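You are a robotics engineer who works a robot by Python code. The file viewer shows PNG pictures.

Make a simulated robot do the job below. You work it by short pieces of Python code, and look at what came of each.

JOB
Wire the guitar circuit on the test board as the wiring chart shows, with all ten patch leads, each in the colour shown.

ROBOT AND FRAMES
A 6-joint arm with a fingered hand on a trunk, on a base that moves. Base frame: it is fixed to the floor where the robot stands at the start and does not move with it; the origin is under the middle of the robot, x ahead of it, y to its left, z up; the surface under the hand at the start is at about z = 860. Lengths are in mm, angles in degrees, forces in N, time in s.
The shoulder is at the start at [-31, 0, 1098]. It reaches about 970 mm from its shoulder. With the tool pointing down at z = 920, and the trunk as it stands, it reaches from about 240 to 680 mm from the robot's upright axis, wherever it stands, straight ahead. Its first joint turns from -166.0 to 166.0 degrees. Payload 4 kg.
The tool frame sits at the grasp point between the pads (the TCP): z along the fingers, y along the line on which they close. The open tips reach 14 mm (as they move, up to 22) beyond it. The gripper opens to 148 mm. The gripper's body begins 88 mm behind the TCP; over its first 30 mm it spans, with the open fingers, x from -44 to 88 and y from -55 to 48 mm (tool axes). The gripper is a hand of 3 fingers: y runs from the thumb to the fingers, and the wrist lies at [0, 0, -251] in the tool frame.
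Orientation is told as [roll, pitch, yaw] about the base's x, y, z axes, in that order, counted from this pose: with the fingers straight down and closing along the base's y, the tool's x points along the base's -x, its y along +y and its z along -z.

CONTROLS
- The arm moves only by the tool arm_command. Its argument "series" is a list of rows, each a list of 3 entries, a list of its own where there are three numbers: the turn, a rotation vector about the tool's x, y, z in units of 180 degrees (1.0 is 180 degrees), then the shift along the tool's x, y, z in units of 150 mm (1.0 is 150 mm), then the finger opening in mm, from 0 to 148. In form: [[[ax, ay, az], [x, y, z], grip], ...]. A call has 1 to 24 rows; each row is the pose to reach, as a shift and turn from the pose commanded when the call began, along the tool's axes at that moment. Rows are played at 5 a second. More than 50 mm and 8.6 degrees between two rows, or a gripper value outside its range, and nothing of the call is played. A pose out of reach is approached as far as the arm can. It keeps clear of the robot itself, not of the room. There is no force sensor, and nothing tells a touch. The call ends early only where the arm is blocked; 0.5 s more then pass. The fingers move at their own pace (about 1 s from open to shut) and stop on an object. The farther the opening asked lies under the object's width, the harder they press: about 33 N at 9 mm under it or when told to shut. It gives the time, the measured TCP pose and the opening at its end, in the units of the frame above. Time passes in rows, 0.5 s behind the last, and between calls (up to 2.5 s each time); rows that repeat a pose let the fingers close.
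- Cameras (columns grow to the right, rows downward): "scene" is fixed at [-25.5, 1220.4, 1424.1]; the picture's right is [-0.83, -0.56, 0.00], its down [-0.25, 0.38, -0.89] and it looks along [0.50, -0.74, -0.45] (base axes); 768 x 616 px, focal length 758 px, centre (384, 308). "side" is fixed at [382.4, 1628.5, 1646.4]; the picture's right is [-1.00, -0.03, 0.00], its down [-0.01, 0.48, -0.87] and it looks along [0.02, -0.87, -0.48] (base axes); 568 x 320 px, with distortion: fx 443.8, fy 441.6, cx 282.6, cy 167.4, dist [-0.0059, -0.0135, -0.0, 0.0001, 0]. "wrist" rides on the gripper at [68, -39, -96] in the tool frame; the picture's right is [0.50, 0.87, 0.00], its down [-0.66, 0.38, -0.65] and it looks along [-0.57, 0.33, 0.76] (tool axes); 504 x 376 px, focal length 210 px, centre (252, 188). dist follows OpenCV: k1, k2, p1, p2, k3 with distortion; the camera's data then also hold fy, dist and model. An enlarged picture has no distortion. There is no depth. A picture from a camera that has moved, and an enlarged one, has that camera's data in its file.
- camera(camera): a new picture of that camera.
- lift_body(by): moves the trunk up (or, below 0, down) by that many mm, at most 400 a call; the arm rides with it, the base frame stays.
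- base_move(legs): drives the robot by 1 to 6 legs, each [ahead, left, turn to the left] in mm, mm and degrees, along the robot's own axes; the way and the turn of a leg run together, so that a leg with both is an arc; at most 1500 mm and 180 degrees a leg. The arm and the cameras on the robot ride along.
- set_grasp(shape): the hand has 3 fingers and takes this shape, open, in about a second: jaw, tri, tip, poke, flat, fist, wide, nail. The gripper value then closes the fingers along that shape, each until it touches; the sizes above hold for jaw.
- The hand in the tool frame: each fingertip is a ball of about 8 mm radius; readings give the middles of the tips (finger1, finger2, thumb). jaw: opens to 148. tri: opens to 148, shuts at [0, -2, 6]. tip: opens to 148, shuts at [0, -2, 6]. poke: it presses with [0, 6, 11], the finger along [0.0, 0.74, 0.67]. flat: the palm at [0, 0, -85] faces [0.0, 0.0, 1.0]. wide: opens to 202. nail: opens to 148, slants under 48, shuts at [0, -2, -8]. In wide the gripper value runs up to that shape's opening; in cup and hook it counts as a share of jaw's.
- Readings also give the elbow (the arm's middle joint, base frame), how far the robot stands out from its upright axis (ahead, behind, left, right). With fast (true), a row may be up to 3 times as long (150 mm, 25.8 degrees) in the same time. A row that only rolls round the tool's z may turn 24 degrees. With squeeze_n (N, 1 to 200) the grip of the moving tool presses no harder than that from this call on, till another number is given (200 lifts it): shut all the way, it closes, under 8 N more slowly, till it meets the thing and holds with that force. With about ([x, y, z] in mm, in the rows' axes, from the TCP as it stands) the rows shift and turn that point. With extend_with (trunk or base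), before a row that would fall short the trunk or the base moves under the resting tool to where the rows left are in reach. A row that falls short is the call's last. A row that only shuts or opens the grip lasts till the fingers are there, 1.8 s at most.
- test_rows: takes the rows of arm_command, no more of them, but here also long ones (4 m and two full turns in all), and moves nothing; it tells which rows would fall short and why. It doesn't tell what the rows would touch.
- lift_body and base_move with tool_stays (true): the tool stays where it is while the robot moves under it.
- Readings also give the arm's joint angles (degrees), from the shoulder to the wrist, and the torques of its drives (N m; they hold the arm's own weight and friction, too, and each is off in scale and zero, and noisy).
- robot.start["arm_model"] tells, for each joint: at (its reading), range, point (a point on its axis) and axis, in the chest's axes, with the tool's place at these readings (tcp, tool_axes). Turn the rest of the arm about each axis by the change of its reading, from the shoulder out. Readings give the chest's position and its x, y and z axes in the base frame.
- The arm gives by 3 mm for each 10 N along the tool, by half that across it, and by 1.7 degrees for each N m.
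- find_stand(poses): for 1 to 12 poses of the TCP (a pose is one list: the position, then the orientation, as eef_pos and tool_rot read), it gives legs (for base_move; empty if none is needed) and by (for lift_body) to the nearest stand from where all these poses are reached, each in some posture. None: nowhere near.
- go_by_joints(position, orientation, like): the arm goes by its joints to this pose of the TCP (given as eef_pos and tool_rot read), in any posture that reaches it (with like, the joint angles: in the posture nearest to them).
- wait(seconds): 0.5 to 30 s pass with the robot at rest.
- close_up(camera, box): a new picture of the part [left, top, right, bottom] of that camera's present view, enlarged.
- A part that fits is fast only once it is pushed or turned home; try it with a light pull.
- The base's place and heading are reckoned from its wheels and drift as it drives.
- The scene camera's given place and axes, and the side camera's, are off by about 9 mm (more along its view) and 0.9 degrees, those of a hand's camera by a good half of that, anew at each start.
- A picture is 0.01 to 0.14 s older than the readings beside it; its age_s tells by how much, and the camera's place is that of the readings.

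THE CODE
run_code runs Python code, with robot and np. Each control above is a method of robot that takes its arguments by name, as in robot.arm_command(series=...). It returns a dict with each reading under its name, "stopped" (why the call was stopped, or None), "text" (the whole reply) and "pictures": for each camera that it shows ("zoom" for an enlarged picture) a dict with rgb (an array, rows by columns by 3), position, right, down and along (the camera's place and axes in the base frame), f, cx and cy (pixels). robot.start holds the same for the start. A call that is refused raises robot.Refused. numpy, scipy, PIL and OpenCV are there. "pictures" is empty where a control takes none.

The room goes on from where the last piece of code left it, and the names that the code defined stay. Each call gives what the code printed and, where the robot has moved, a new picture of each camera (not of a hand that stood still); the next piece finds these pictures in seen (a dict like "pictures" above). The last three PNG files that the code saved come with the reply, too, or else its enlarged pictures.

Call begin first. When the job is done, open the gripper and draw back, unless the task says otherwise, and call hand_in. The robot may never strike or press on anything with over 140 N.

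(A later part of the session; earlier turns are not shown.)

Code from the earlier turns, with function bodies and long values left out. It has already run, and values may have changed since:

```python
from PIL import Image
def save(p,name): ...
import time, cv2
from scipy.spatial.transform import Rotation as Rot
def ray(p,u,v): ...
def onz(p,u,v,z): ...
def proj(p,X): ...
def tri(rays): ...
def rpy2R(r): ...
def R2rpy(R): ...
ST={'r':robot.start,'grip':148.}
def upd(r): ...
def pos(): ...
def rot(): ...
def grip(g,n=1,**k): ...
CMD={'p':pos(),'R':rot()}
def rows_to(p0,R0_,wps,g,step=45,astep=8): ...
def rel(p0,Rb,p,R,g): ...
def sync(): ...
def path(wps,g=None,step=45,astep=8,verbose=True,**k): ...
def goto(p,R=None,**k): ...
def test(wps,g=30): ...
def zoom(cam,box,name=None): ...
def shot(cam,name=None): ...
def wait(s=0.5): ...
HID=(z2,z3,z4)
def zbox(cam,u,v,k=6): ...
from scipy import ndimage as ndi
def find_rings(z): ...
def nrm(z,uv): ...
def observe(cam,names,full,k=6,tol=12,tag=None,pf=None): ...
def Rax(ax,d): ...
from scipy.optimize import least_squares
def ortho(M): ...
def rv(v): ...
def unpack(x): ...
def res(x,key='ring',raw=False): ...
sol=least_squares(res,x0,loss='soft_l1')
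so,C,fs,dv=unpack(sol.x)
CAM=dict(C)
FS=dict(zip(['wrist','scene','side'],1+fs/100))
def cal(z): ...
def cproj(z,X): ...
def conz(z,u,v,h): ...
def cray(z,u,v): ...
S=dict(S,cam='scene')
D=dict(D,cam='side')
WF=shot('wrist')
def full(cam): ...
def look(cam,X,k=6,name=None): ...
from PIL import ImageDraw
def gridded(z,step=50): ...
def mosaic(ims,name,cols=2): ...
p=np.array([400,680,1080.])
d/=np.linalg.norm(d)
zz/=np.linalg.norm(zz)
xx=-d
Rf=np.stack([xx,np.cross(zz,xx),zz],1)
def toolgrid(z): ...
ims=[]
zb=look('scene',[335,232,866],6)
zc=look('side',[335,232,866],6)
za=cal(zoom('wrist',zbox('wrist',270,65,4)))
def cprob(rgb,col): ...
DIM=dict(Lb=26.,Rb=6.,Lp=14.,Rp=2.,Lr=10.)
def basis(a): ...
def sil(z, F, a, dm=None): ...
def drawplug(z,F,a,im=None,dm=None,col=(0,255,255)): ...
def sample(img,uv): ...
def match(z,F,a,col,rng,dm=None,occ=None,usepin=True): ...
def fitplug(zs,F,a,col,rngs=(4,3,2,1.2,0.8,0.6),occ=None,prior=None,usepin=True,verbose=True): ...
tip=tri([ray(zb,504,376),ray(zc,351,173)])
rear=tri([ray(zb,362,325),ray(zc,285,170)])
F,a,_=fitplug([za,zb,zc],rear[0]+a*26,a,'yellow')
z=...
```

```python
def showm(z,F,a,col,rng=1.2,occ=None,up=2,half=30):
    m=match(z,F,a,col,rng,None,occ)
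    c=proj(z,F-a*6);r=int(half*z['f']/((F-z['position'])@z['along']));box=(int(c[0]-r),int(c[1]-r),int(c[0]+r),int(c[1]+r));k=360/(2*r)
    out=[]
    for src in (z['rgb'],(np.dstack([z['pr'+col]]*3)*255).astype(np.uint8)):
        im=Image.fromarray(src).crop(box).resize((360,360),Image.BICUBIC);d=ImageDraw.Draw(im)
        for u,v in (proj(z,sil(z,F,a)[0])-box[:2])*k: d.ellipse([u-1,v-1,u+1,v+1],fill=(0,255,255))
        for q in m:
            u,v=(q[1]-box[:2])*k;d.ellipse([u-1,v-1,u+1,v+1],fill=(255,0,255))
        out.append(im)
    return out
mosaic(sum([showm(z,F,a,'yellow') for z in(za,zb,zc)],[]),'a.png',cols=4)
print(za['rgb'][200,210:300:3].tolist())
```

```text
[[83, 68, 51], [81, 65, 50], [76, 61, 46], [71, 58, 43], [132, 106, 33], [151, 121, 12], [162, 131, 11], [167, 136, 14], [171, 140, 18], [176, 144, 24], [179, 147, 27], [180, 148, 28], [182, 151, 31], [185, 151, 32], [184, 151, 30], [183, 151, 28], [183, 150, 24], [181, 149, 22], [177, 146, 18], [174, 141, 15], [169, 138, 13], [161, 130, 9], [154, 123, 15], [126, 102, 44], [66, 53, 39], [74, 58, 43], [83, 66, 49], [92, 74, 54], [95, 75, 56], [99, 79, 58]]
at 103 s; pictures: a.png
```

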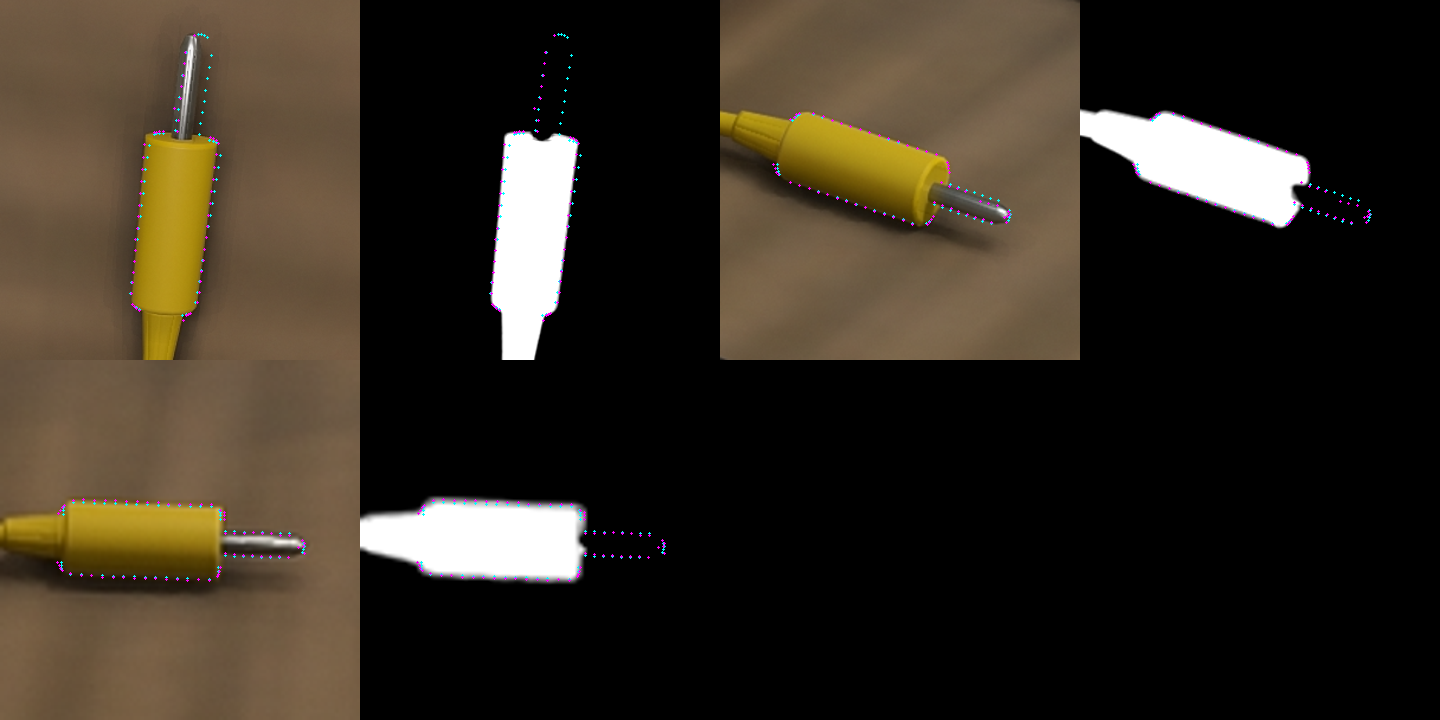

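```python
DIM['Rp']=1.8
def ortho_img(zs,xr,yr,h,sc=2.,grid=50):
    # top view: up = +x, left = +y
    xs=np.arange(xr[1],xr[0],-1/sc);ys=np.arange(yr[1],yr[0],-1/sc)
    X=np.stack(np.broadcast_arrays(xs[:,None],ys[None,:],h),-1).astype(float)
    out=np.zeros(X.shape,np.uint8)
    for z in zs:
        z=cal(z);uv=proj(z,X).astype(np.float32)-.5;H,W=z['rgb'].shape[:2]
        ok=(uv[...,0]>0)&(uv[...,0]<W-1)&(uv[...,1]>0)&(uv[...,1]<H-1)&((X-z['position'])@z['along']>0)
        w=cv2.remap(z['rgb'],uv[...,0],uv[...,1],cv2.INTER_CUBIC);out[ok]=w[ok]
    im=Image.fromarray(out);d=ImageDraw.Draw(im)
    for x in range(int(np.ceil(xr[0]/grid))*grid,int(xr[1]),grid):
        d.text((2,(xr[1]-x)*sc-5),str(x),fill=(255,255,0))
        for y in range(int(np.ceil(yr[0]/grid))*grid,int(yr[1]),grid):
            u,v=(yr[1]-y)*sc,(xr[1]-x)*sc;d.line([u-3,v,u+3,v],fill=(255,255,0));d.line([u,v-3,u,v+3],fill=(255,255,0))
    for y in range(int(np.ceil(yr[0]/grid))*grid,int(yr[1]),grid): d.text(((yr[1]-y)*sc-8,2),str(y),fill=(255,255,0))
    return im
def tiles(cam,box,k):
    W,H={'scene':(768,616),'side':(568,320),'wrist':(504,376)}[cam];w,h=W/k,H/k
    nu=int(np.ceil((box[2]-box[0])/(w-2)));nv=int(np.ceil((box[3]-box[1])/(h-2)))
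    us=np.linspace(box[0]+w/2,box[2]-w/2,nu) if nu>1 else [(box[0]+box[2])/2];vs=np.linspace(box[1]+h/2,box[3]-h/2,nv) if nv>1 else [(box[1]+box[3])/2]
    return [cal(zoom(cam,zbox(cam,u,v,k))) for u in us for v in vs]
goto([420,150,1150],Rax('y',20)@rpy2R([0,0,-30]));wait()
zs=tiles('wrist',[60,0,450,280],3)
ortho_img(zs,(250,830),(-60,420),864,1.8).save('a.png')
```

```text
at [ 420.2  149.4 1149.8] [-10.5  17.3 -31.6] err [ 0.2 -0.6 -0.2] 0.19 gap 148.0
at 106 s; pictures: scene, wrist, side, a.png
```

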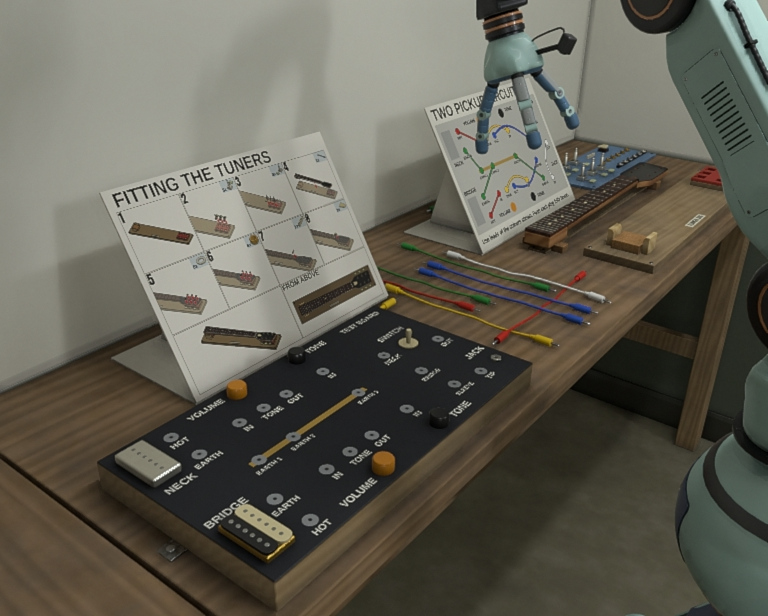

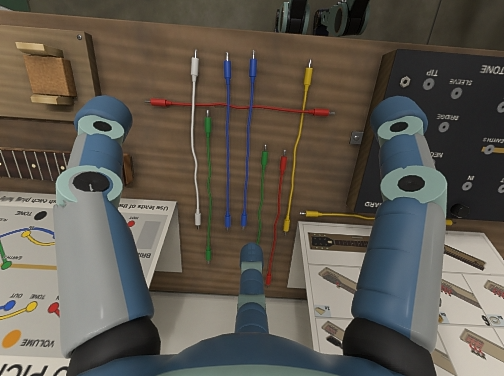

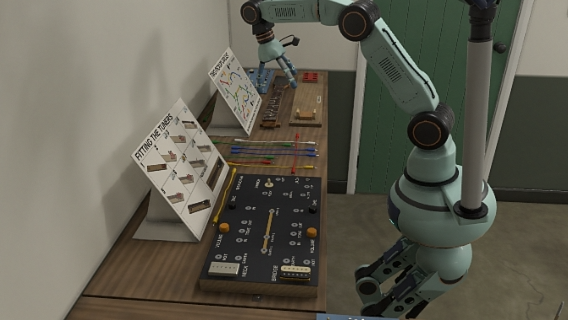

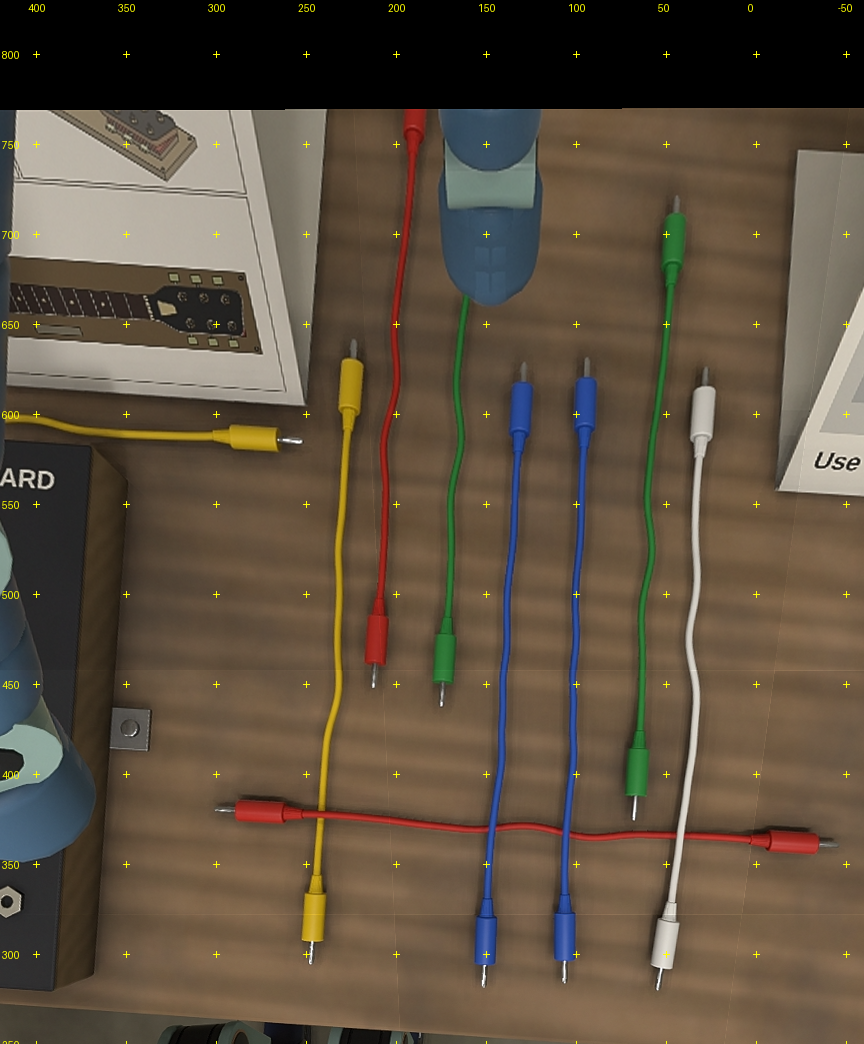

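```python
ZT=860.
def Rpick(d,th):
    d=np.array([d[0],d[1],0.]);d/=np.linalg.norm(d);t=np.radians(th);ez=np.array([0,0,1.])
    z=d*np.sin(t)-ez*np.cos(t);y=-(d*np.cos(t)+ez*np.sin(t));return np.stack([np.cross(y,z),y,z],1)
def finger_caps(tips=None):
    # capsules (a,b,r) in the tool frame, from the tip readings
    caps=[]
    for t,e in zip(tips if tips is not None else ST['r']['fingertips'],([.866,.5,0],[-.866,.5,0],[0,-1,0])):
        e=np.array(e);r=np.array(t)@e;ez=np.array([0,0,1.]);dz=t[2]-6
        tip=e*(r+1.8)+ez*(5.5+dz);dip=e*(np.interp(r,[5,14,23,38,82],[18,26,32,42,75]))+ez*(-14+dz*.5);pip=e*np.interp(r,[5,14,23,38,82],[41,45,51,58,62])+ez*-41;base=e*36+ez*-86
        caps+=[(tip,tip+(dip-tip)*.55,10.5),(tip,dip,9),(dip,dip,11.5),(dip,pip,9.5),(pip,pip,12.5),(pip,base,10.5)]
    return caps
def segdist(P0,P1,A,B):
    ts=np.linspace(0,1,9)[:,None];Q=A+(B-A)*ts
    d=P1-P0;L2=(d*d).sum(1)
    t=np.clip(((Q[None]-P0[None,None])*d[:,None]).sum(2)/L2[:,None],0,1)
    return np.linalg.norm(P0+t[...,None]*d[:,None]-Q[None],axis=2).min(1)
def mkocc(margin=0.7):
    tp,tR=pos(),rot();caps=[(tp+tR@a,tp+tR@b,r) for a,b,r in finger_caps()]
    caps.append((tp+tR@[0,0,-125],tp+tR@[0,0,-250],48))
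    def occ(z,X):
        v=np.ones(len(X),bool)
        for a,b,r in caps: v&=segdist(z['position'],X,a,b)>r+margin
        return v
    return occ
def flat_prior(h): return lambda F,a: np.array([(F[2]-13*a[2]-h)*2,a[2]*60])
def fit_lying(F,a,col,h,cams=('wrist','scene','side'),rngs=(5,4,3,2,1.2,0.8,0.6),name='a.png',prior=True):
    F=np.array(F,float);a=np.array(a,float);a/=np.linalg.norm(a);zs=[]
    for c in cams:
        fz=cal(full(c));dep=(F-fz['position'])@fz['along'];H=fz['rgb'].shape[0]
        zs.append(look(c,F-a*8,float(np.clip(H*dep/fz['f']/75,1.5,6))))
    occ=mkocc()
    F,a,info=fitplug(zs,F,a,col,rngs=rngs,occ=occ,prior=flat_prior(h) if prior else None,usepin=False)
    if name: mosaic([showm(z,F,a,col,1.5,occ)[0] for z in zs],name,cols=3)
    return F,a,info
def servo(p,R,tol=0.8,n=3,g=None,**k):
    p=np.array(p,float)
    for i in range(n):
        e=p-pos();er=Rot.from_matrix(R@rot().T).as_rotvec()
        if i and np.linalg.norm(e)<tol and np.degrees(np.linalg.norm(er))<0.6: break
        Rn=Rot.from_rotvec(er).as_matrix()@CMD['R'] if np.degrees(np.linalg.norm(er))>0.4 else CMD['R']
        path([(CMD['p']+e,Rn)]*2,g=g,verbose=False,**k)
    print('servo err',pos()-p,round(np.degrees(np.linalg.norm(Rot.from_matrix(R@rot().T).as_rotvec())),2))
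F,a,_=fit_lying([452,174,866],[-1,0.04,0],'green',866)
PIN=np.array([0,8.7,5.5])
th=52;Rg=Rpick(a,th);G=F-a*19.5;G[2]=870
print(R2rpy(Rg),G)
r=test([(G+[0,0,150]-rpy2R([0,0,-90])@PIN,[0,0,-90]),(G+[0,0,150]-Rg@PIN,Rg),(G+[0,0,25]-Rg@PIN,Rg),(G-Rg@PIN,Rg)]);print(r['text'])
```

```text
fit F [451.51 174.24 865.39] a [-1.    0.07  0.  ] [[(28), (7), (0), (0)], [(28), (16), (0), (0)], [(28), (14), (0), (0)]] 0.25
[-52.     0.   -94.06] [470.96 172.85 870.  ]
would fall short: row 2, 3, 4 (row 2: joint 5 at its end (1 is at the shoulder); short by 5.0 mm and 15.0 degrees; no clear posture reaches the last pose from here; it does with the base 100.0 mm ahead and 0.0 to the left; it does with the tool turned by [-2.0, -30.0, 0.0] degrees about the base axes; with extend_with the robot looks for a place from which the rows are in reach)
fingertips at the last pose, as now bent (base frame): [[495.0, 244.0, 844.0], [485.0, 102.0, 844.0], [415.0, 178.0, 941.0]]
at 106 s; pictures: scene, wrist, side, a.png
```

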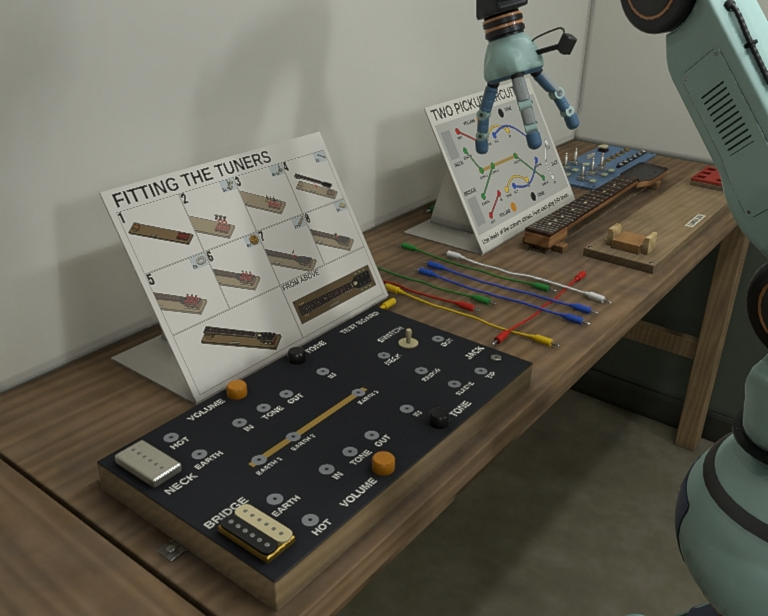

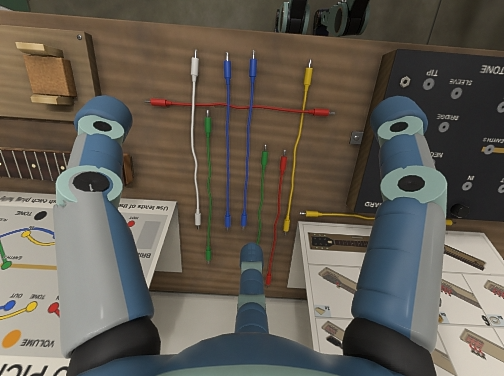

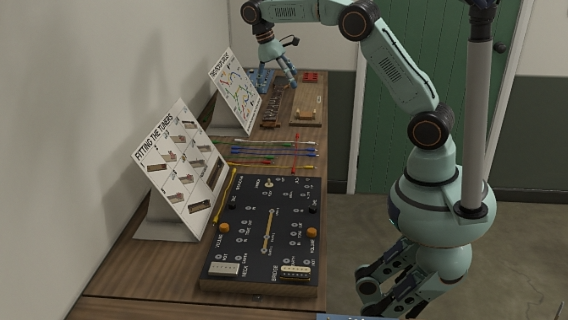

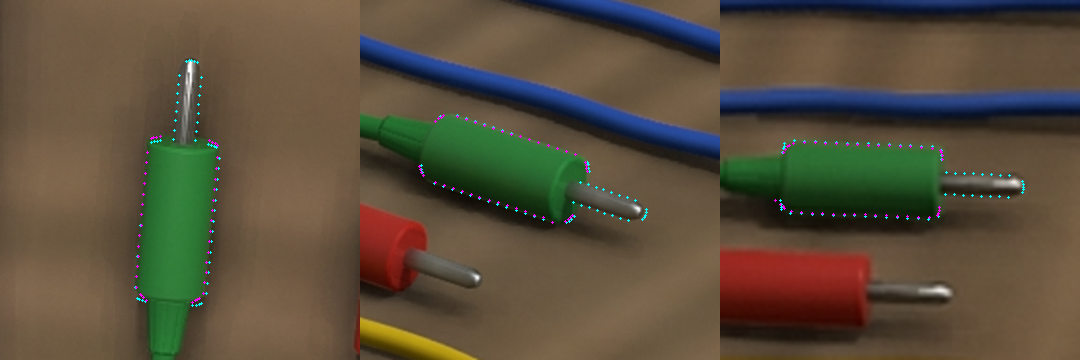

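```python
AM=robot.start['arm_model'];JI=[0,1,3,4,5,6]
Q0=np.array(AM['at'])[JI];JP=np.array(AM['point'])[JI];JA=np.array(AM['axis'])[JI];JA/=np.linalg.norm(JA,axis=1)[:,None];JR=np.array(AM['range'])[JI]
TCP0=np.array(AM['tcp']);TR0=ortho(np.array(AM['tool_axes']).T)
def chest(): return np.array(ST['r']['chest position']),ortho(np.array(ST['r']['chest axes']).T)
def qnow(): return np.array(ST['r']['joint angles'])[JI]
def fk(q,ch=None):
    t,R=ch or chest();t=t.copy();pts=[];axs=[]
    for i in range(6):
        pts.append(t+R@JP[i]);axs.append(R@JA[i])
        Ri=cv2.Rodrigues(JA[i]*np.radians(q[i]-Q0[i]))[0];t=t+R@(JP[i]-Ri@JP[i]);R=R@Ri
    return t+R@TCP0,R@TR0,np.array(pts),np.array(axs)
def ik(p,R,q0,ch=None,it=40):
    ch=ch or chest();q=np.array(q0,float)
    for _ in range(it):
        pp,RR,pts,axs=fk(q,ch);e=np.r_[p-pp,cv2.Rodrigues(R@RR.T)[0].ravel()*200]
        if np.linalg.norm(e)<0.2: break
        J=np.r_[np.cross(axs,pp-pts).T,axs.T*200]
        dq=np.degrees(J.T@np.linalg.solve(J@J.T+25*np.eye(6),e));dq*=min(1,20/np.abs(dq).max());q+=dq
    return q,np.linalg.norm(e)
pp,RR,pts,axs=fk(qnow());print(pp-pos(),np.degrees(Rot.from_matrix(RR@rot().T).as_rotvec()),pts,ST['r']['elbow'])
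for n,a_,b_ in [('stand2 top L',(100,192),(134,160)),('stand2 top R',(320,132),(181,98)),('stand1 top L',(425,107),(208,73)),('stand1 top R',(528,79),(229,48)),('stand1 bot L',(483,253),(248,134)),('stand2 bot L',(195,403),(199,242)),('stand2 foot',(113,357),(133,238))]:
    print(n,tri([cray(S,*a_),cray(D,*b_)]))
z2,z3,z4=HID
print('hidden pin tip',tri([cray(z3,260,283),cray(z4,131,184)]),conz(z3,260,283,866))
print('foot corner',conz(z3,100,427,863),'wedge',conz(z3,281,358,863),conz(z3,582,437,863),'front',conz(z3,638,583,860))
print('table back edge',conz(z3,0,350,860),conz(z3,325,208,860),conz(S,0,422,860))
print('board corners',[conz(S,*c,900) for c in[(275,585),(98,463),(531,363),(380,308)]])
print('knobs',[conz(S,*c,916) for c in[(236,386),(295,350),(383,458),(439,412)]],'switch',conz(S,408,343,902))
print('table front',conz(S,600,330,860),conz(D,326,300,860),conz(D,326,150,860))
```

```text
[ 0.12 -0.46  0.19] [0.04 0.01 0.04] [[ -57.69  391.25  932.58]
 [ -31.86  391.58 1098.07]
 [ 194.18  303.03 1385.57]
 [ 297.4   254.34 1411.19]
 [ 506.17  149.68 1385.46]
 [ 482.12  149.51 1319.68]] [193.8, 307.2, 1385.5]
stand2 top L (array([ 770.7 ,  670.45, 1124.21]), [np.float64(5.864392530442003), np.float64(5.864392530441965)])
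stand2 top R (array([ 749.98,  247.44, 1124.23]), [np.float64(1.0554865222933245), np.float64(1.0554865222934295)])
stand1 top L (array([ 706.35,  -18.02, 1126.47]), [np.float64(0.2560125852959424), np.float64(0.25601258529619014)])
stand1 top R (array([ 678.94, -424.73, 1121.89]), [np.float64(2.0688317258409366), np.float64(2.068831725841253)])
stand1 bot L (array([565.14, -26.  , 863.66]), [np.float64(4.165074383511798), np.float64(4.165074383511764)])
stand2 bot L (array([634.73, 671.41, 865.07]), [np.float64(0.005910755888880767), np.float64(0.005910755888834637)])
stand2 foot (array([820.83, 656.38, 864.45]), [np.float64(0.6322359822812578), np.float64(0.632235982281574)])
hidden pin tip (array([ 770.79, -151.54,  866.59]), [np.float64(0.37939228309155937), np.float64(0.37939228309148665)]) [ 771.15 -151.96  866.  ]
foot corner [748.18 -19.76 863.  ] wedge [ 734.06 -103.37  863.  ] [624.76 -98.39 863.  ] front [561.4  -13.11 860.  ]
table back edge [814.21 -64.26 860.  ] [ 800.64 -244.42  860.  ] [812.6  839.39 860.  ]
board corners [array([318.47, 869.61, 900.  ]), array([594.29, 849.45, 900.  ]), array([289.28, 373.91, 900.  ]), array([552.36, 356.04, 900.  ])]
knobs [array([560.89, 665.44, 916.  ]), array([558.36, 553.69, 916.  ]), array([329.1 , 678.98, 916.  ]), array([322.97, 568.29, 916.  ])] switch [455.5  427.41 902.  ]
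table front [265.16 151.28 860.  ] [301.43 870.83 860.  ] [253.65  96.05 860.  ]
at 106 s; pictures: none, as the robot has not moved
```

```python
from scipy.spatial import cKDTree
def quad(a,b,c,d,st=5):
    a,b,c,d=map(lambda v:np.array(v,float),(a,b,c,d))
    n=int(np.linalg.norm(b-a)/st)+2;m=int(np.linalg.norm(d-a)/st)+2
    s=np.linspace(0,1,n)[:,None,None];t=np.linspace(0,1,m)[None,:,None]
    return ((a*(1-s)+b*s)*(1-t)+(d*(1-s)+c*s)*t).reshape(-1,3)
def cyl(c,r,z0,z1):
    t=np.linspace(0,2*np.pi,16,endpoint=False)
    return np.array([[c[0]+rr*np.cos(a),c[1]+rr*np.sin(a),z] for a in t for rr,z in [(r,z_) for z_ in np.linspace(z0,z1,5)]+[(r/2,z1)]])
ENV0={'stand2':np.r_[quad([607,252,860],[635,671,860],[775,665,1126],[748,243,1126]),quad([607,252,863],[635,671,863],[821,657,863],[793,238,863],8)],
 'stand1':np.r_[quad([561,-13,860],[533,-432,860],[679,-438,1127],[706,-18,1127]),quad([565,-95,863],[734,-103,863],[670,-100,1045],[665,-100,1045]),quad([734,-103,863],[718,-355,863],[654,-352,1045],[670,-100,1045])],
 'guitar':np.r_[quad([440,-50,905],[500,-50,905],[470,-600,905],[410,-600,905],8),quad([280,-60,900],[390,-60,900],[370,-400,900],[260,-400,900],8)],
 'knobs':np.concatenate([cyl(c,12.5,900,918) for c in[(561,665),(558,554),(329,679),(323,568)]]),
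 'switch':np.r_[cyl((455.5,427.5),4,900,930),cyl((455.5,427.5),15,900,903)],
 'pickups':np.r_[quad([505,800,915],[580,795,915],[583,838,915],[508,843,915],4),quad([330,812,915],[405,807,915],[408,850,915],[333,855,915],4)]}
OFF=dict(R=np.eye(3),t=np.zeros(3))   # present frame -> survey frame
TREES={k:cKDTree(v) for k,v in ENV0.items()}
BC=np.array([444.,612.]);BU=np.array([np.cos(np.radians(-3.8)),np.sin(np.radians(-3.8))]);BV=np.array([-BU[1],BU[0]])
def hand_spheres(g):
    r=8+g/2;tips=[[.866*r,.5*r,6],[-.866*r,.5*r,6],[0,-r,6]];sp=[]
    for a,b,rr in finger_caps(tips):
        n=max(1,int(np.linalg.norm(b-a)/10)+1)
        for t in np.linspace(0,1,n): sp.append(np.r_[a+(b-a)*t,min(rr,10) if a[2]>0 else rr])
    for an in np.radians(np.arange(30,390,60)): sp.append([30*np.cos(an),30*np.sin(an),-102,18])
    sp+=[[0,0,-125,40],[0,0,-155,34],[0,0,-185,36],[0,0,-215,40],[75,-43,-107,20],[50,-29,-108,10]]
    return np.array(sp)
def clearance(q,g,ch=None,extra=None,pr=None):
    p,R,pts,axs=fk(q,ch)
    if pr is not None: p,R=pr
    hs=hand_spheres(g);C_=[np.c_[p+hs[:,:3]@R.T,hs[:,3]]]
    C_.append([np.r_[pts[4]+axs[4]*s,46] for s in(-18,18)])
    C_.append([np.r_[pts[4]+(pts[3]-pts[4])*t,48] for t in np.linspace(.2,1.3,6)]+[np.r_[pts[2],65]])
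    C_=np.concatenate(C_);X=C_[:,:3]@OFF['R'].T+OFF['t'];r=C_[:,3];out={}
    for k,T in list(TREES.items())+list((extra or {}).items()): out[k]=(T.query(X)[0]-r).min()
    out['wall']=(820+0.066*X[:,1]-X[:,0]-r).min()
    nt=X[:,0]>245+0.066*X[:,1]-r;out['table']=(X[nt,2]-860-r[nt]).min() if nt.any() else 99
    d=np.stack([np.abs((X[:,:2]-BC)@BU)-141,np.abs((X[:,:2]-BC)@BV)-249,X[:,2]-900],1)
    out['board']=(np.linalg.norm(np.maximum(d,0),axis=1)+np.minimum(d.max(1),0)-r).min()
    return out
def check(wps,g=None,q=None,p0=None,R0_=None,ch=None,extra=None,verbose=True,lim=25):
    g=ST['grip'] if g is None else g;q=qnow() if q is None else q
    pp=pos() if p0 is None else p0;RR=rot() if R0_ is None else R0_;ok=True;allc={}
    for i,(p,R) in enumerate(wps):
        p=np.array(p,float);R=RR if R is None else (rpy2R(R) if np.ndim(R)==1 else R);mc={};bad=[]
        for a,b in rows_to(pp,RR,[(p,R)],g,30,10):
            q,e=ik(a,b,q,ch)
            if e>1: bad.append('reach')
            m=np.minimum(q-JR[:,0],JR[:,1]-q)
            if m.min()<2: bad.append('j%d'%(np.argmin(m)+1))
            if abs(q[4])<8: bad.append('sing')
            for k,v in clearance(q,g,ch,extra,(a,b)).items(): mc[k]=min(mc.get(k,999),v)
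        pp,RR=p,R;ok&=not bad
        for k,v in mc.items(): allc[k]=min(allc.get(k,999),v)
        if verbose: print(i,'q',q.round(0),set(bad) or '',{k:round(float(v)) for k,v in mc.items() if v<lim})
    return ok,allc,q
for th in(45,52):
    Rg=Rpick([1,-0.06],th);G=np.array([735,157,870.])
    check([([450,150,1100],[0,0,-150]),([450,150,1100],[0,0,-260]),(G+[-100,0,100]-Rg@PIN,Rg),(G+[0,0,25]-Rg@PIN,Rg),(G-Rg@PIN,Rg)],g=24)
```

```text
0 q [30. 18. 82.  5. 73. 30.]  {}
1 q [ 30.  18.  82.   5.  73. 140.]  {}
2 q [26. 31. 95. 81. 18. 87.]  {}
3 q [ 22.  50.  70.  62.  16. 109.]  {'table': 23}
4 q [ 21.  52.  70.  69.  15. 102.]  {'table': -2}
0 q [30. 18. 82.  5. 73. 30.]  {}
1 q [ 30.  18.  82.   5.  73. 140.]  {}
2 q [ 27.  31. 100. 114.  22.  54.]  {}
3 q [ 22.  49.  76. 106.  17.  65.]  {'table': 23}
4 q [ 22.  52.  76. 112.  17.  58.]  {'table': -2}
at 106 s; pictures: none, as the robot has not moved
```

```python
th=50;Rg=Rpick([1,-0.06],th);G=np.array([735,157,870.])
path([([450,150,1100],[0,0,-150]),([450,150,1100],[0,0,-260]),(G+[-70,0,90]-Rg@PIN,Rg)],g=40);wait()
print(ST['r']['joint angles'])
z=look('wrist',G,2.5)
mosaic([gridded(z),ortho_img([z],(660,820),(80,240),866,2.3,20)],'a.png')
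```

```text
at [668.4 159.6 969.1] [-49.7   0.   86.4] err [ 2.02  2.68 -1.1 ] 0.34 gap 39.8
[24.6, 34.9, 0.0, 91.6, 100.9, 17.9, 68.0]
at 115 s; pictures: scene, wrist, side, a.png
```

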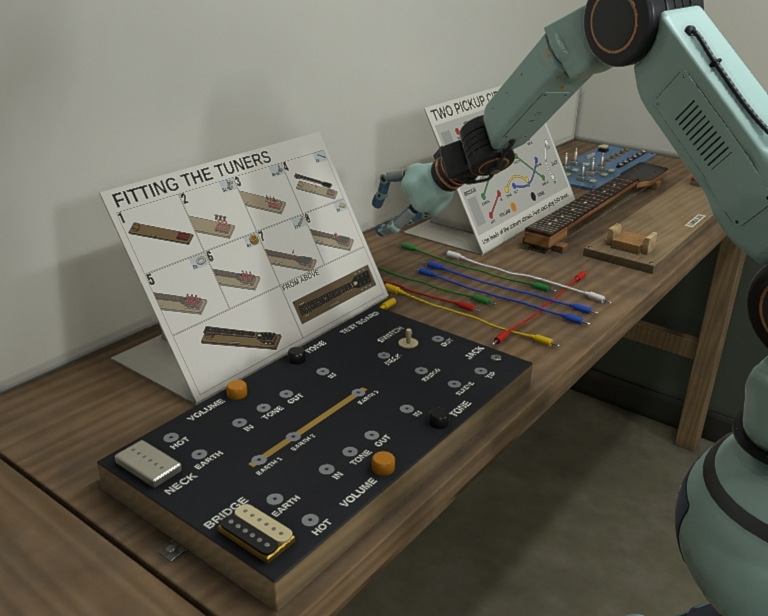

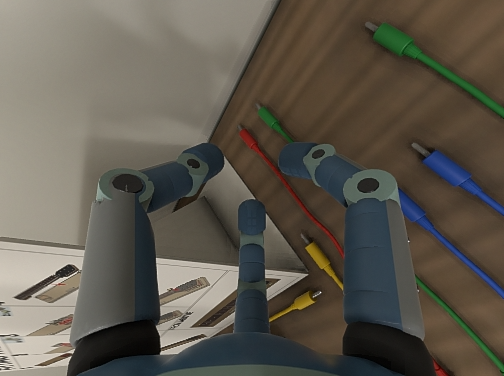

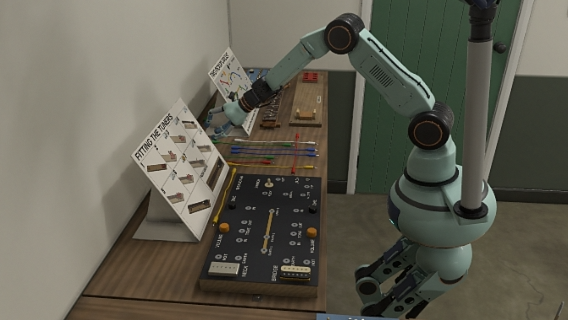

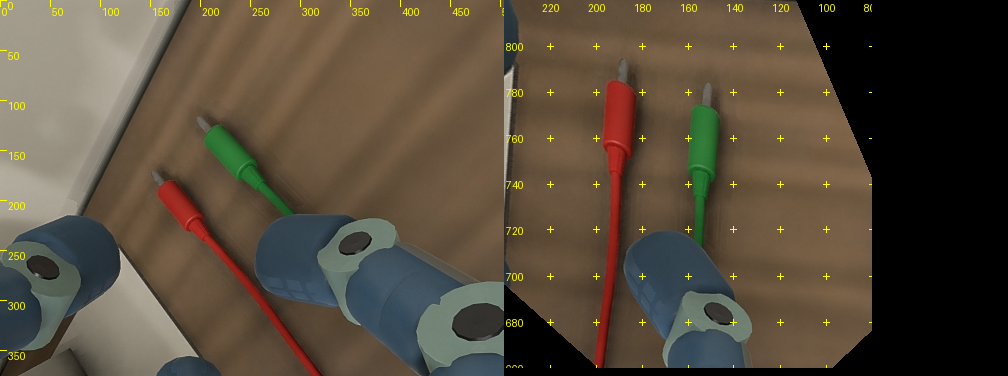

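```python
F,a,_=fit_lying([770,152,866],[1,-0.05,0],'green',866,cams=['wrist'],name='b.png')
Rg=Rpick(a,th);G=F-a*19.5;G[2]=870
check([(G+[0,0,20]-Rg@PIN,Rg),(G-Rg@PIN,Rg)],g=24)
goto(G+[0,0,20]-Rg@PIN,Rg,g=24,step=25);servo(G+[0,0,20]-Rg@PIN,Rg)
F,a,_=fit_lying(F,a,'green',866,cams=['wrist'],name='a.png')
```

```text
fit F [770.2  152.59 865.95] a [ 1.   -0.06 -0.  ] [[(28), (21), (0), (0)]] 0.15
0 q [22. 52. 69. 86. 15. 86.]  {'table': 18}
1 q [22. 54. 69. 91. 15. 80.]  {'table': -2}
at [752.3 155.6 900.6] [-49.8   0.2  86.7] err [0.19 1.92 0.4 ] 0.32 gap 23.5
servo err [ 0.89 -0.18  0.7 ] 0.23
fit F [770.84 152.78 866.  ] a [ 1.   -0.07 -0.  ] [[(5), (5), (0), (0)]] 0.03
at 119 s; pictures: scene, wrist, side, b.png, a.png
```

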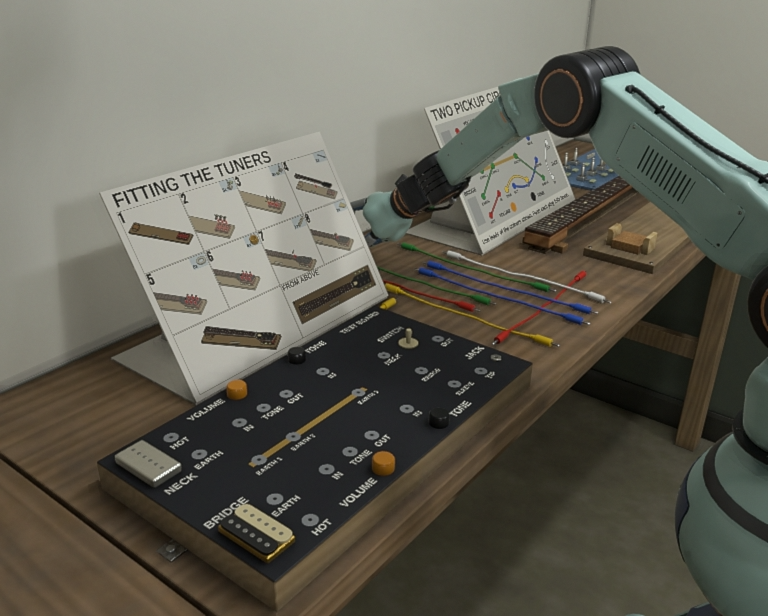

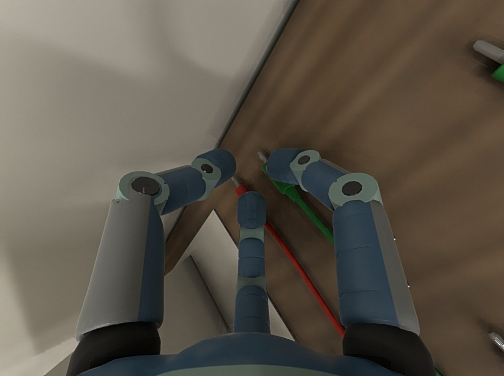

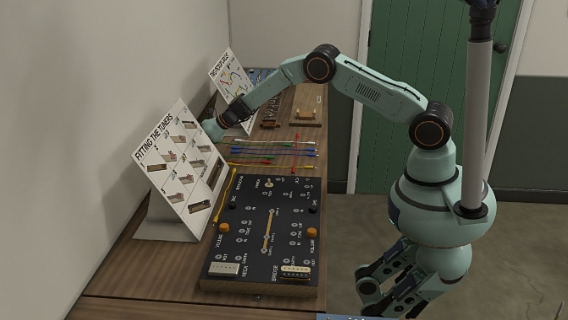

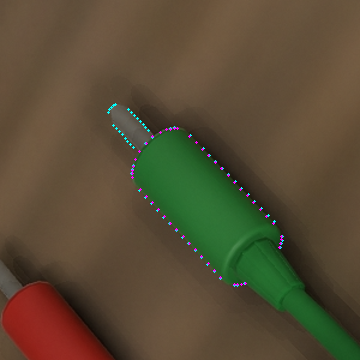

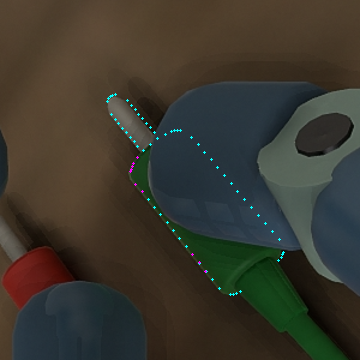

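```python
def pinch(): return pos()+rot()@PIN
def shift(d,g=None,n=1,**k): return path([(CMD['p']+np.array(d,float),None)]*n,g=g,verbose=False,**k)
def tipsw(): return pos()+np.array(ST['r']['fingertips'])@rot().T
def st(tag=''): print(tag,'pinch',pinch(),'cmd-meas',CMD['p']-pos(),'gap',ST['r']['finger_gap'],ST['r']['fingertips'],'tq',ST['r']['joint torques'][:6])
st()
for dz in[-12,-3,-2,-2,-2,-2]:
    shift([0,0,dz],n=2);st()
look('wrist',G,2.5,'a.png');
```

```text
pinch [751.6  153.55 890.7 ] cmd-meas [-0.96 -1.88 -0.5 ] gap 23.9 [[17.1, 10.3, 6.3], [-17.1, 10.1, 5.8], [-0.4, -19.9, 5.9]] tq [0.45, -35.99, 1.0, -10.37, 0.34, 0.34]
 pinch [749.7  152.95 879.4 ] cmd-meas [ 0.94 -1.28 -1.2 ] gap 23.9 [[17.1, 10.3, 6.3], [-17.1, 10.1, 5.8], [-0.4, -19.9, 5.9]] tq [0.36, -36.15, 1.05, -10.29, 0.32, 0.36]
 pinch [749.6  152.75 876.8 ] cmd-meas [ 1.04 -1.08 -1.6 ] gap 23.9 [[17.1, 10.3, 6.3], [-17.1, 10.1, 5.8], [-0.4, -19.9, 5.9]] tq [0.24, -35.72, 0.92, -10.13, 0.43, 0.4]
 pinch [750.6  151.45 874.2 ] cmd-meas [ 0.04  0.22 -1.  ] gap 23.9 [[17.1, 10.3, 6.3], [-17.1, 10.1, 5.8], [-0.4, -19.9, 5.9]] tq [0.69, -36.3, 1.19, -10.63, 0.42, 0.42]
 pinch [751.29 153.75 872.91] cmd-meas [-0.66 -2.08 -1.7 ] gap 23.9 [[17.1, 10.3, 6.3], [-17.1, 10.1, 5.8], [-0.4, -19.9, 5.9]] tq [0.53, -36.0, 1.0, -10.28, 0.39, 0.4]
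 pinch [750.09 153.98 871.  ] cmd-meas [ 0.54 -2.28 -1.8 ] gap 24.0 [[17.1, 10.3, 6.3], [-17.1, 10.1, 5.8], [-0.4, -19.9, 5.9]] tq [0.31, -35.78, 0.88, -10.07, 0.4, 0.49]
 pinch [749.99 153.58 869.6 ] cmd-meas [ 0.64 -1.88 -2.4 ] gap 24.0 [[17.1, 10.3, 6.3], [-17.1, 9.0, 6.3], [-0.4, -19.9, 5.9]] tq [0.14, -33.99, 1.11, -8.91, 0.36, 0.35]
at 122 s; pictures: scene, wrist, side, a.png
```

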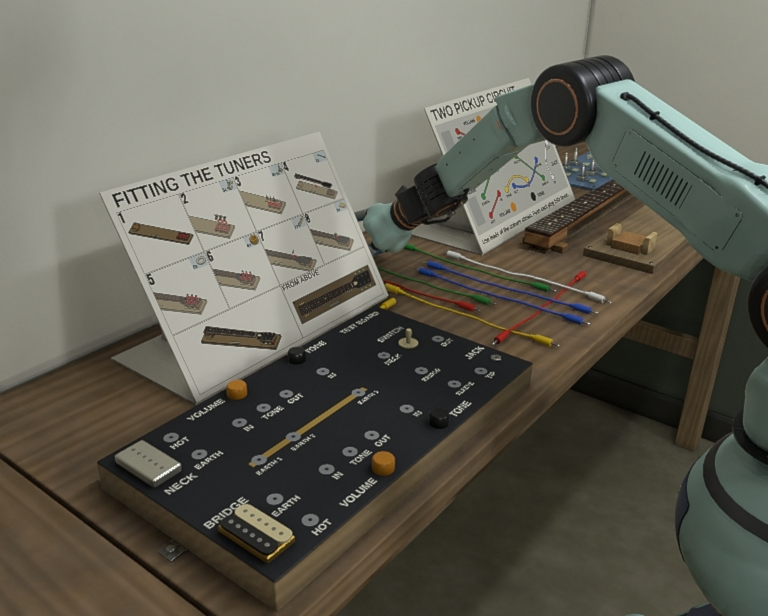

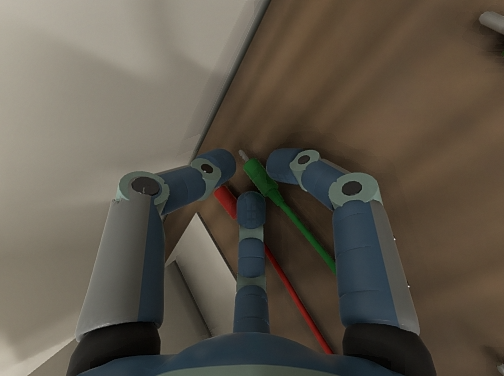

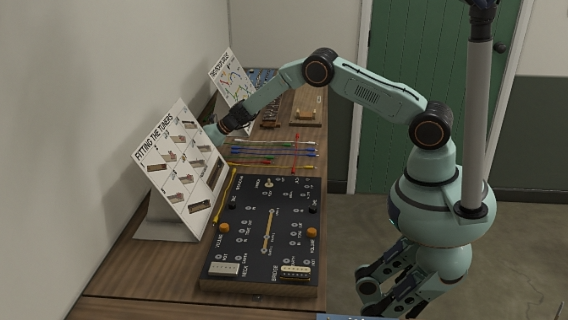

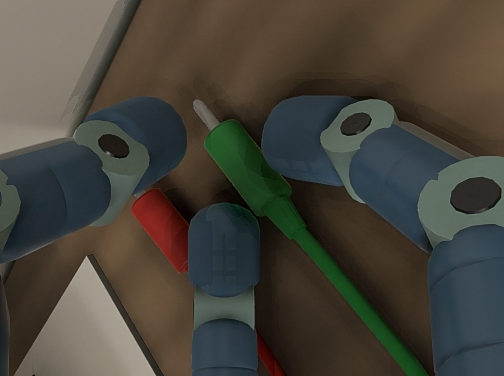

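```python
shift([0,0,-1.5],n=1);st()
grip(14,3,squeeze_n=20);st('14');z1=look('wrist',G,2.5)
grip(6,3);st('6');z2=look('wrist',G,2.5)
mosaic([z1,z2],'a.png')
```

```text
pinch [750.7  153.84 868.  ] cmd-meas [-0.06 -2.18 -2.3 ] gap 23.5 [[17.6, 8.8, 5.8], [-17.6, 8.6, 6.3], [-0.4, -19.9, 5.9]] tq [0.47, -32.28, 0.99, -7.84, 0.17, 0.25]
14 pinch [750.9  153.25 867.4 ] cmd-meas [-0.26 -1.58 -1.7 ] gap 14.8 [[13.2, 7.3, 6.0], [-13.3, 6.8, 5.7], [0.1, -13.7, 5.1]] tq [0.41, -35.1, 0.91, -9.0, 0.35, 0.34]
6 pinch [750.8  154.35 866.6 ] cmd-meas [-0.16 -2.68 -0.9 ] gap 11.6 [[9.2, 0.2, 2.8], [-10.3, 1.6, 2.8], [0.0, -1.9, 0.4]] tq [0.21, -36.59, 0.93, -9.99, 0.4, 0.41]
at 126 s; pictures: scene, wrist, side, a.png
```

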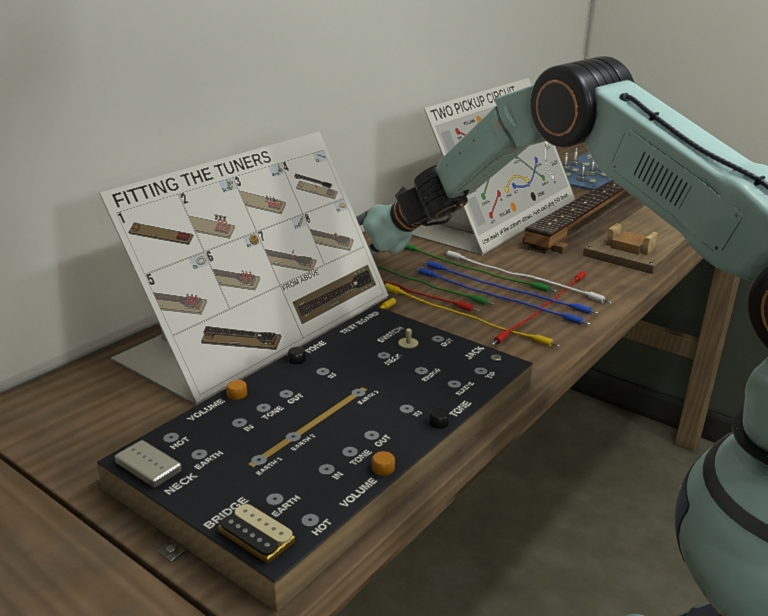

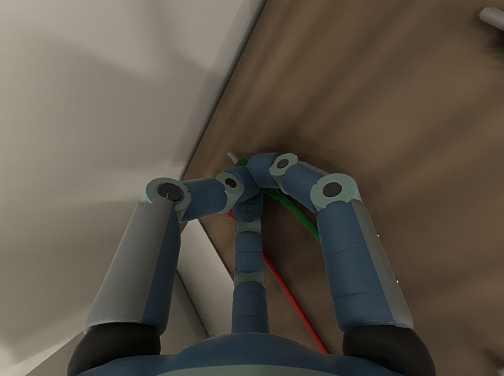

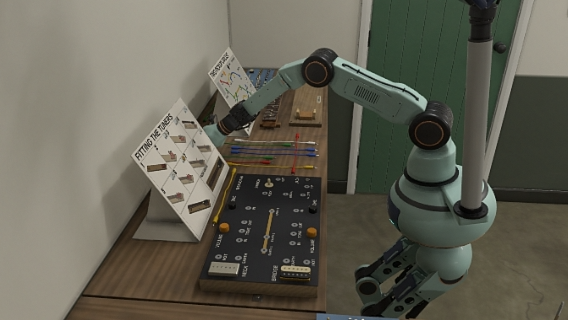

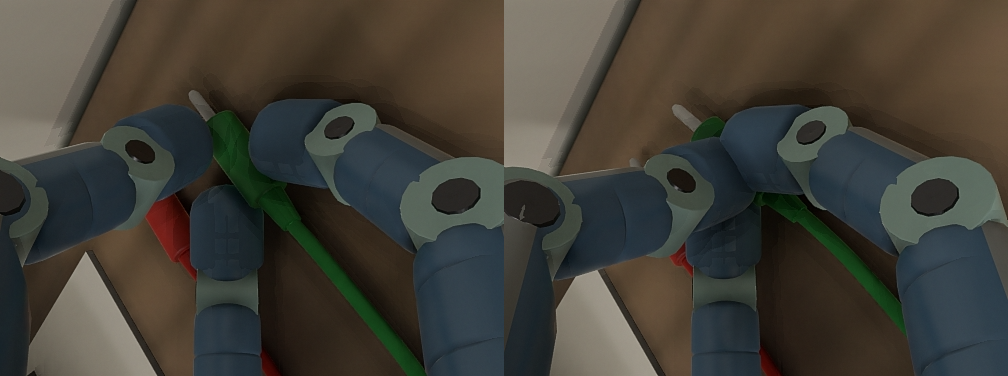

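```python
shift([0,0,6],n=2);st();z1=look('wrist',G,3)
shift([0,0,10],n=2);st();z2=look('wrist',pinch(),3)
mosaic([z1,z2],'a.png')
```

```text
pinch [751.3  152.55 874.7 ] cmd-meas [-0.66 -0.88 -3.  ] gap 9.4 [[7.0, 1.7, 4.4], [-6.8, 4.1, 3.3], [0.4, -7.8, 2.5]] tq [0.54, -35.89, 1.07, -9.83, 0.34, 0.45]
 pinch [749.8  152.45 881.6 ] cmd-meas [ 0.84 -0.78  0.1 ] gap 6.6 [[9.4, 4.2, 5.7], [-9.6, 5.1, 5.4], [0.1, -11.4, 6.2]] tq [0.45, -36.2, 0.69, -10.26, 0.3, 0.43]
at 128 s; pictures: scene, wrist, side, a.png
```

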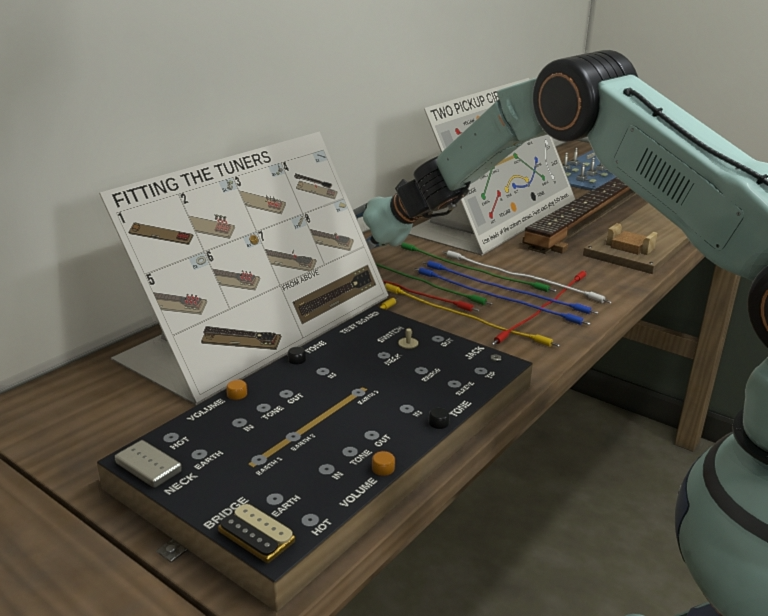

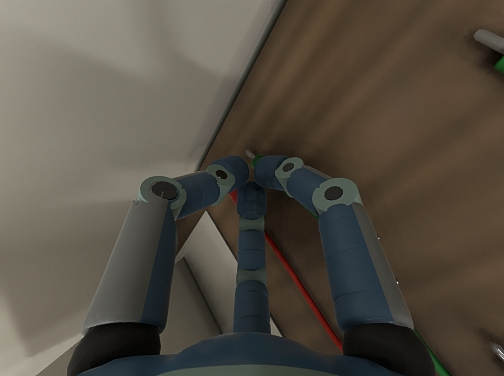

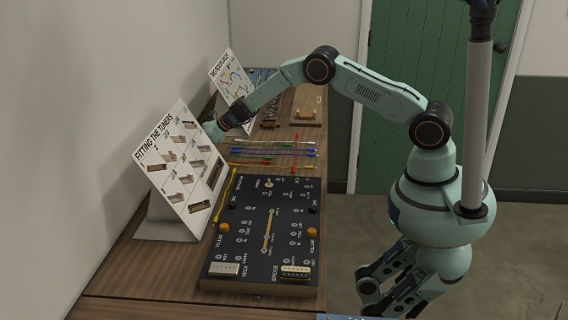

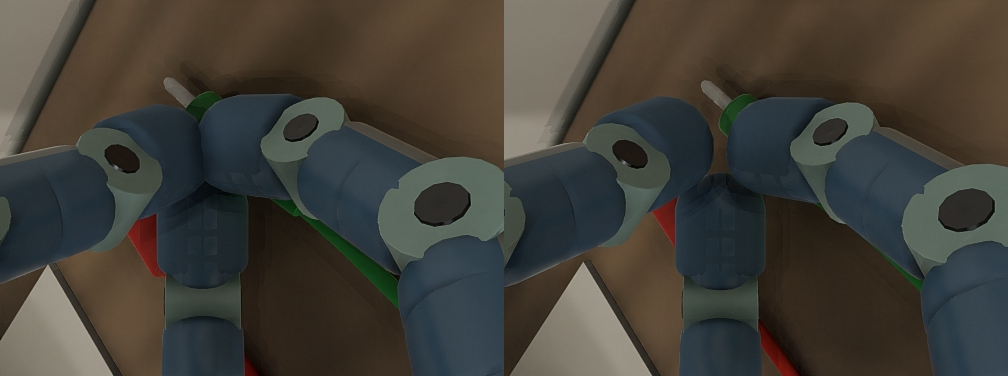

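```python
grip(24,4);shift([-20,0,35],n=2)
F,a,_=fit_lying(F,a,'green',866,cams=['wrist'],name='b.png')
Rg=Rpick(a,th);G=F-a*19.5;G[2]=870
goto(G+[0,0,10]-Rg@PIN,Rg,g=24,step=25);servo(G+[0,0,10]-Rg@PIN,Rg,n=1)
shift([0,0,-14],n=2);st()
grip(10,5,squeeze_n=5);st('10');z1=look('wrist',G,3)
shift([0,0,6],n=2);st();z2=look('wrist',G,3)
shift([0,0,10],n=2);st();z3=look('wrist',pinch(),3)
mosaic([z1,z2,z3],'a.png',3)
```

```text
fit F [775.15 153.57 865.99] a [ 1.    0.06 -0.  ] [[(9), (13), (0), (0)]] 0.11
at [755.5 154.4 893.1] [-49.9  -0.1  93.7] err [-1.57  2.    2.9 ] 0.14 gap 25.0
servo err [ 1.83 -0.5  -1.  ] 0.14
 pinch [756.64 151.31 868.  ] cmd-meas [ 0.64 -1.   -4.9 ] gap 25.0 [[17.1, 7.4, 4.8], [-17.6, 7.8, 5.4], [-0.1, -19.8, 6.0]] tq [0.22, -32.53, 0.95, -7.71, 0.17, 0.34]
10 pinch [756.14 152.23 865.9 ] cmd-meas [ 1.14 -1.9  -2.8 ] gap 14.0 [[11.9, 6.1, 5.2], [-12.5, 4.0, 4.6], [0.0, -10.3, 3.0]] tq [0.8, -37.34, 1.07, -10.31, 0.42, 0.37]
 pinch [756.34 151.53 869.5 ] cmd-meas [ 0.94 -1.2  -0.4 ] gap 14.0 [[11.9, 6.1, 5.2], [-12.5, 4.0, 4.6], [0.0, -10.3, 3.0]] tq [0.44, -37.74, 1.11, -10.23, 0.41, 0.37]
 pinch [756.74 152.13 881.3 ] cmd-meas [ 0.54 -1.8  -2.2 ] gap 14.0 [[11.9, 6.1, 5.2], [-12.5, 4.0, 4.6], [0.0, -10.3, 3.0]] tq [0.36, -36.95, 1.12, -10.81, 0.42, 0.36]
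at 135 s; pictures: scene, wrist, side, b.png, a.png
```

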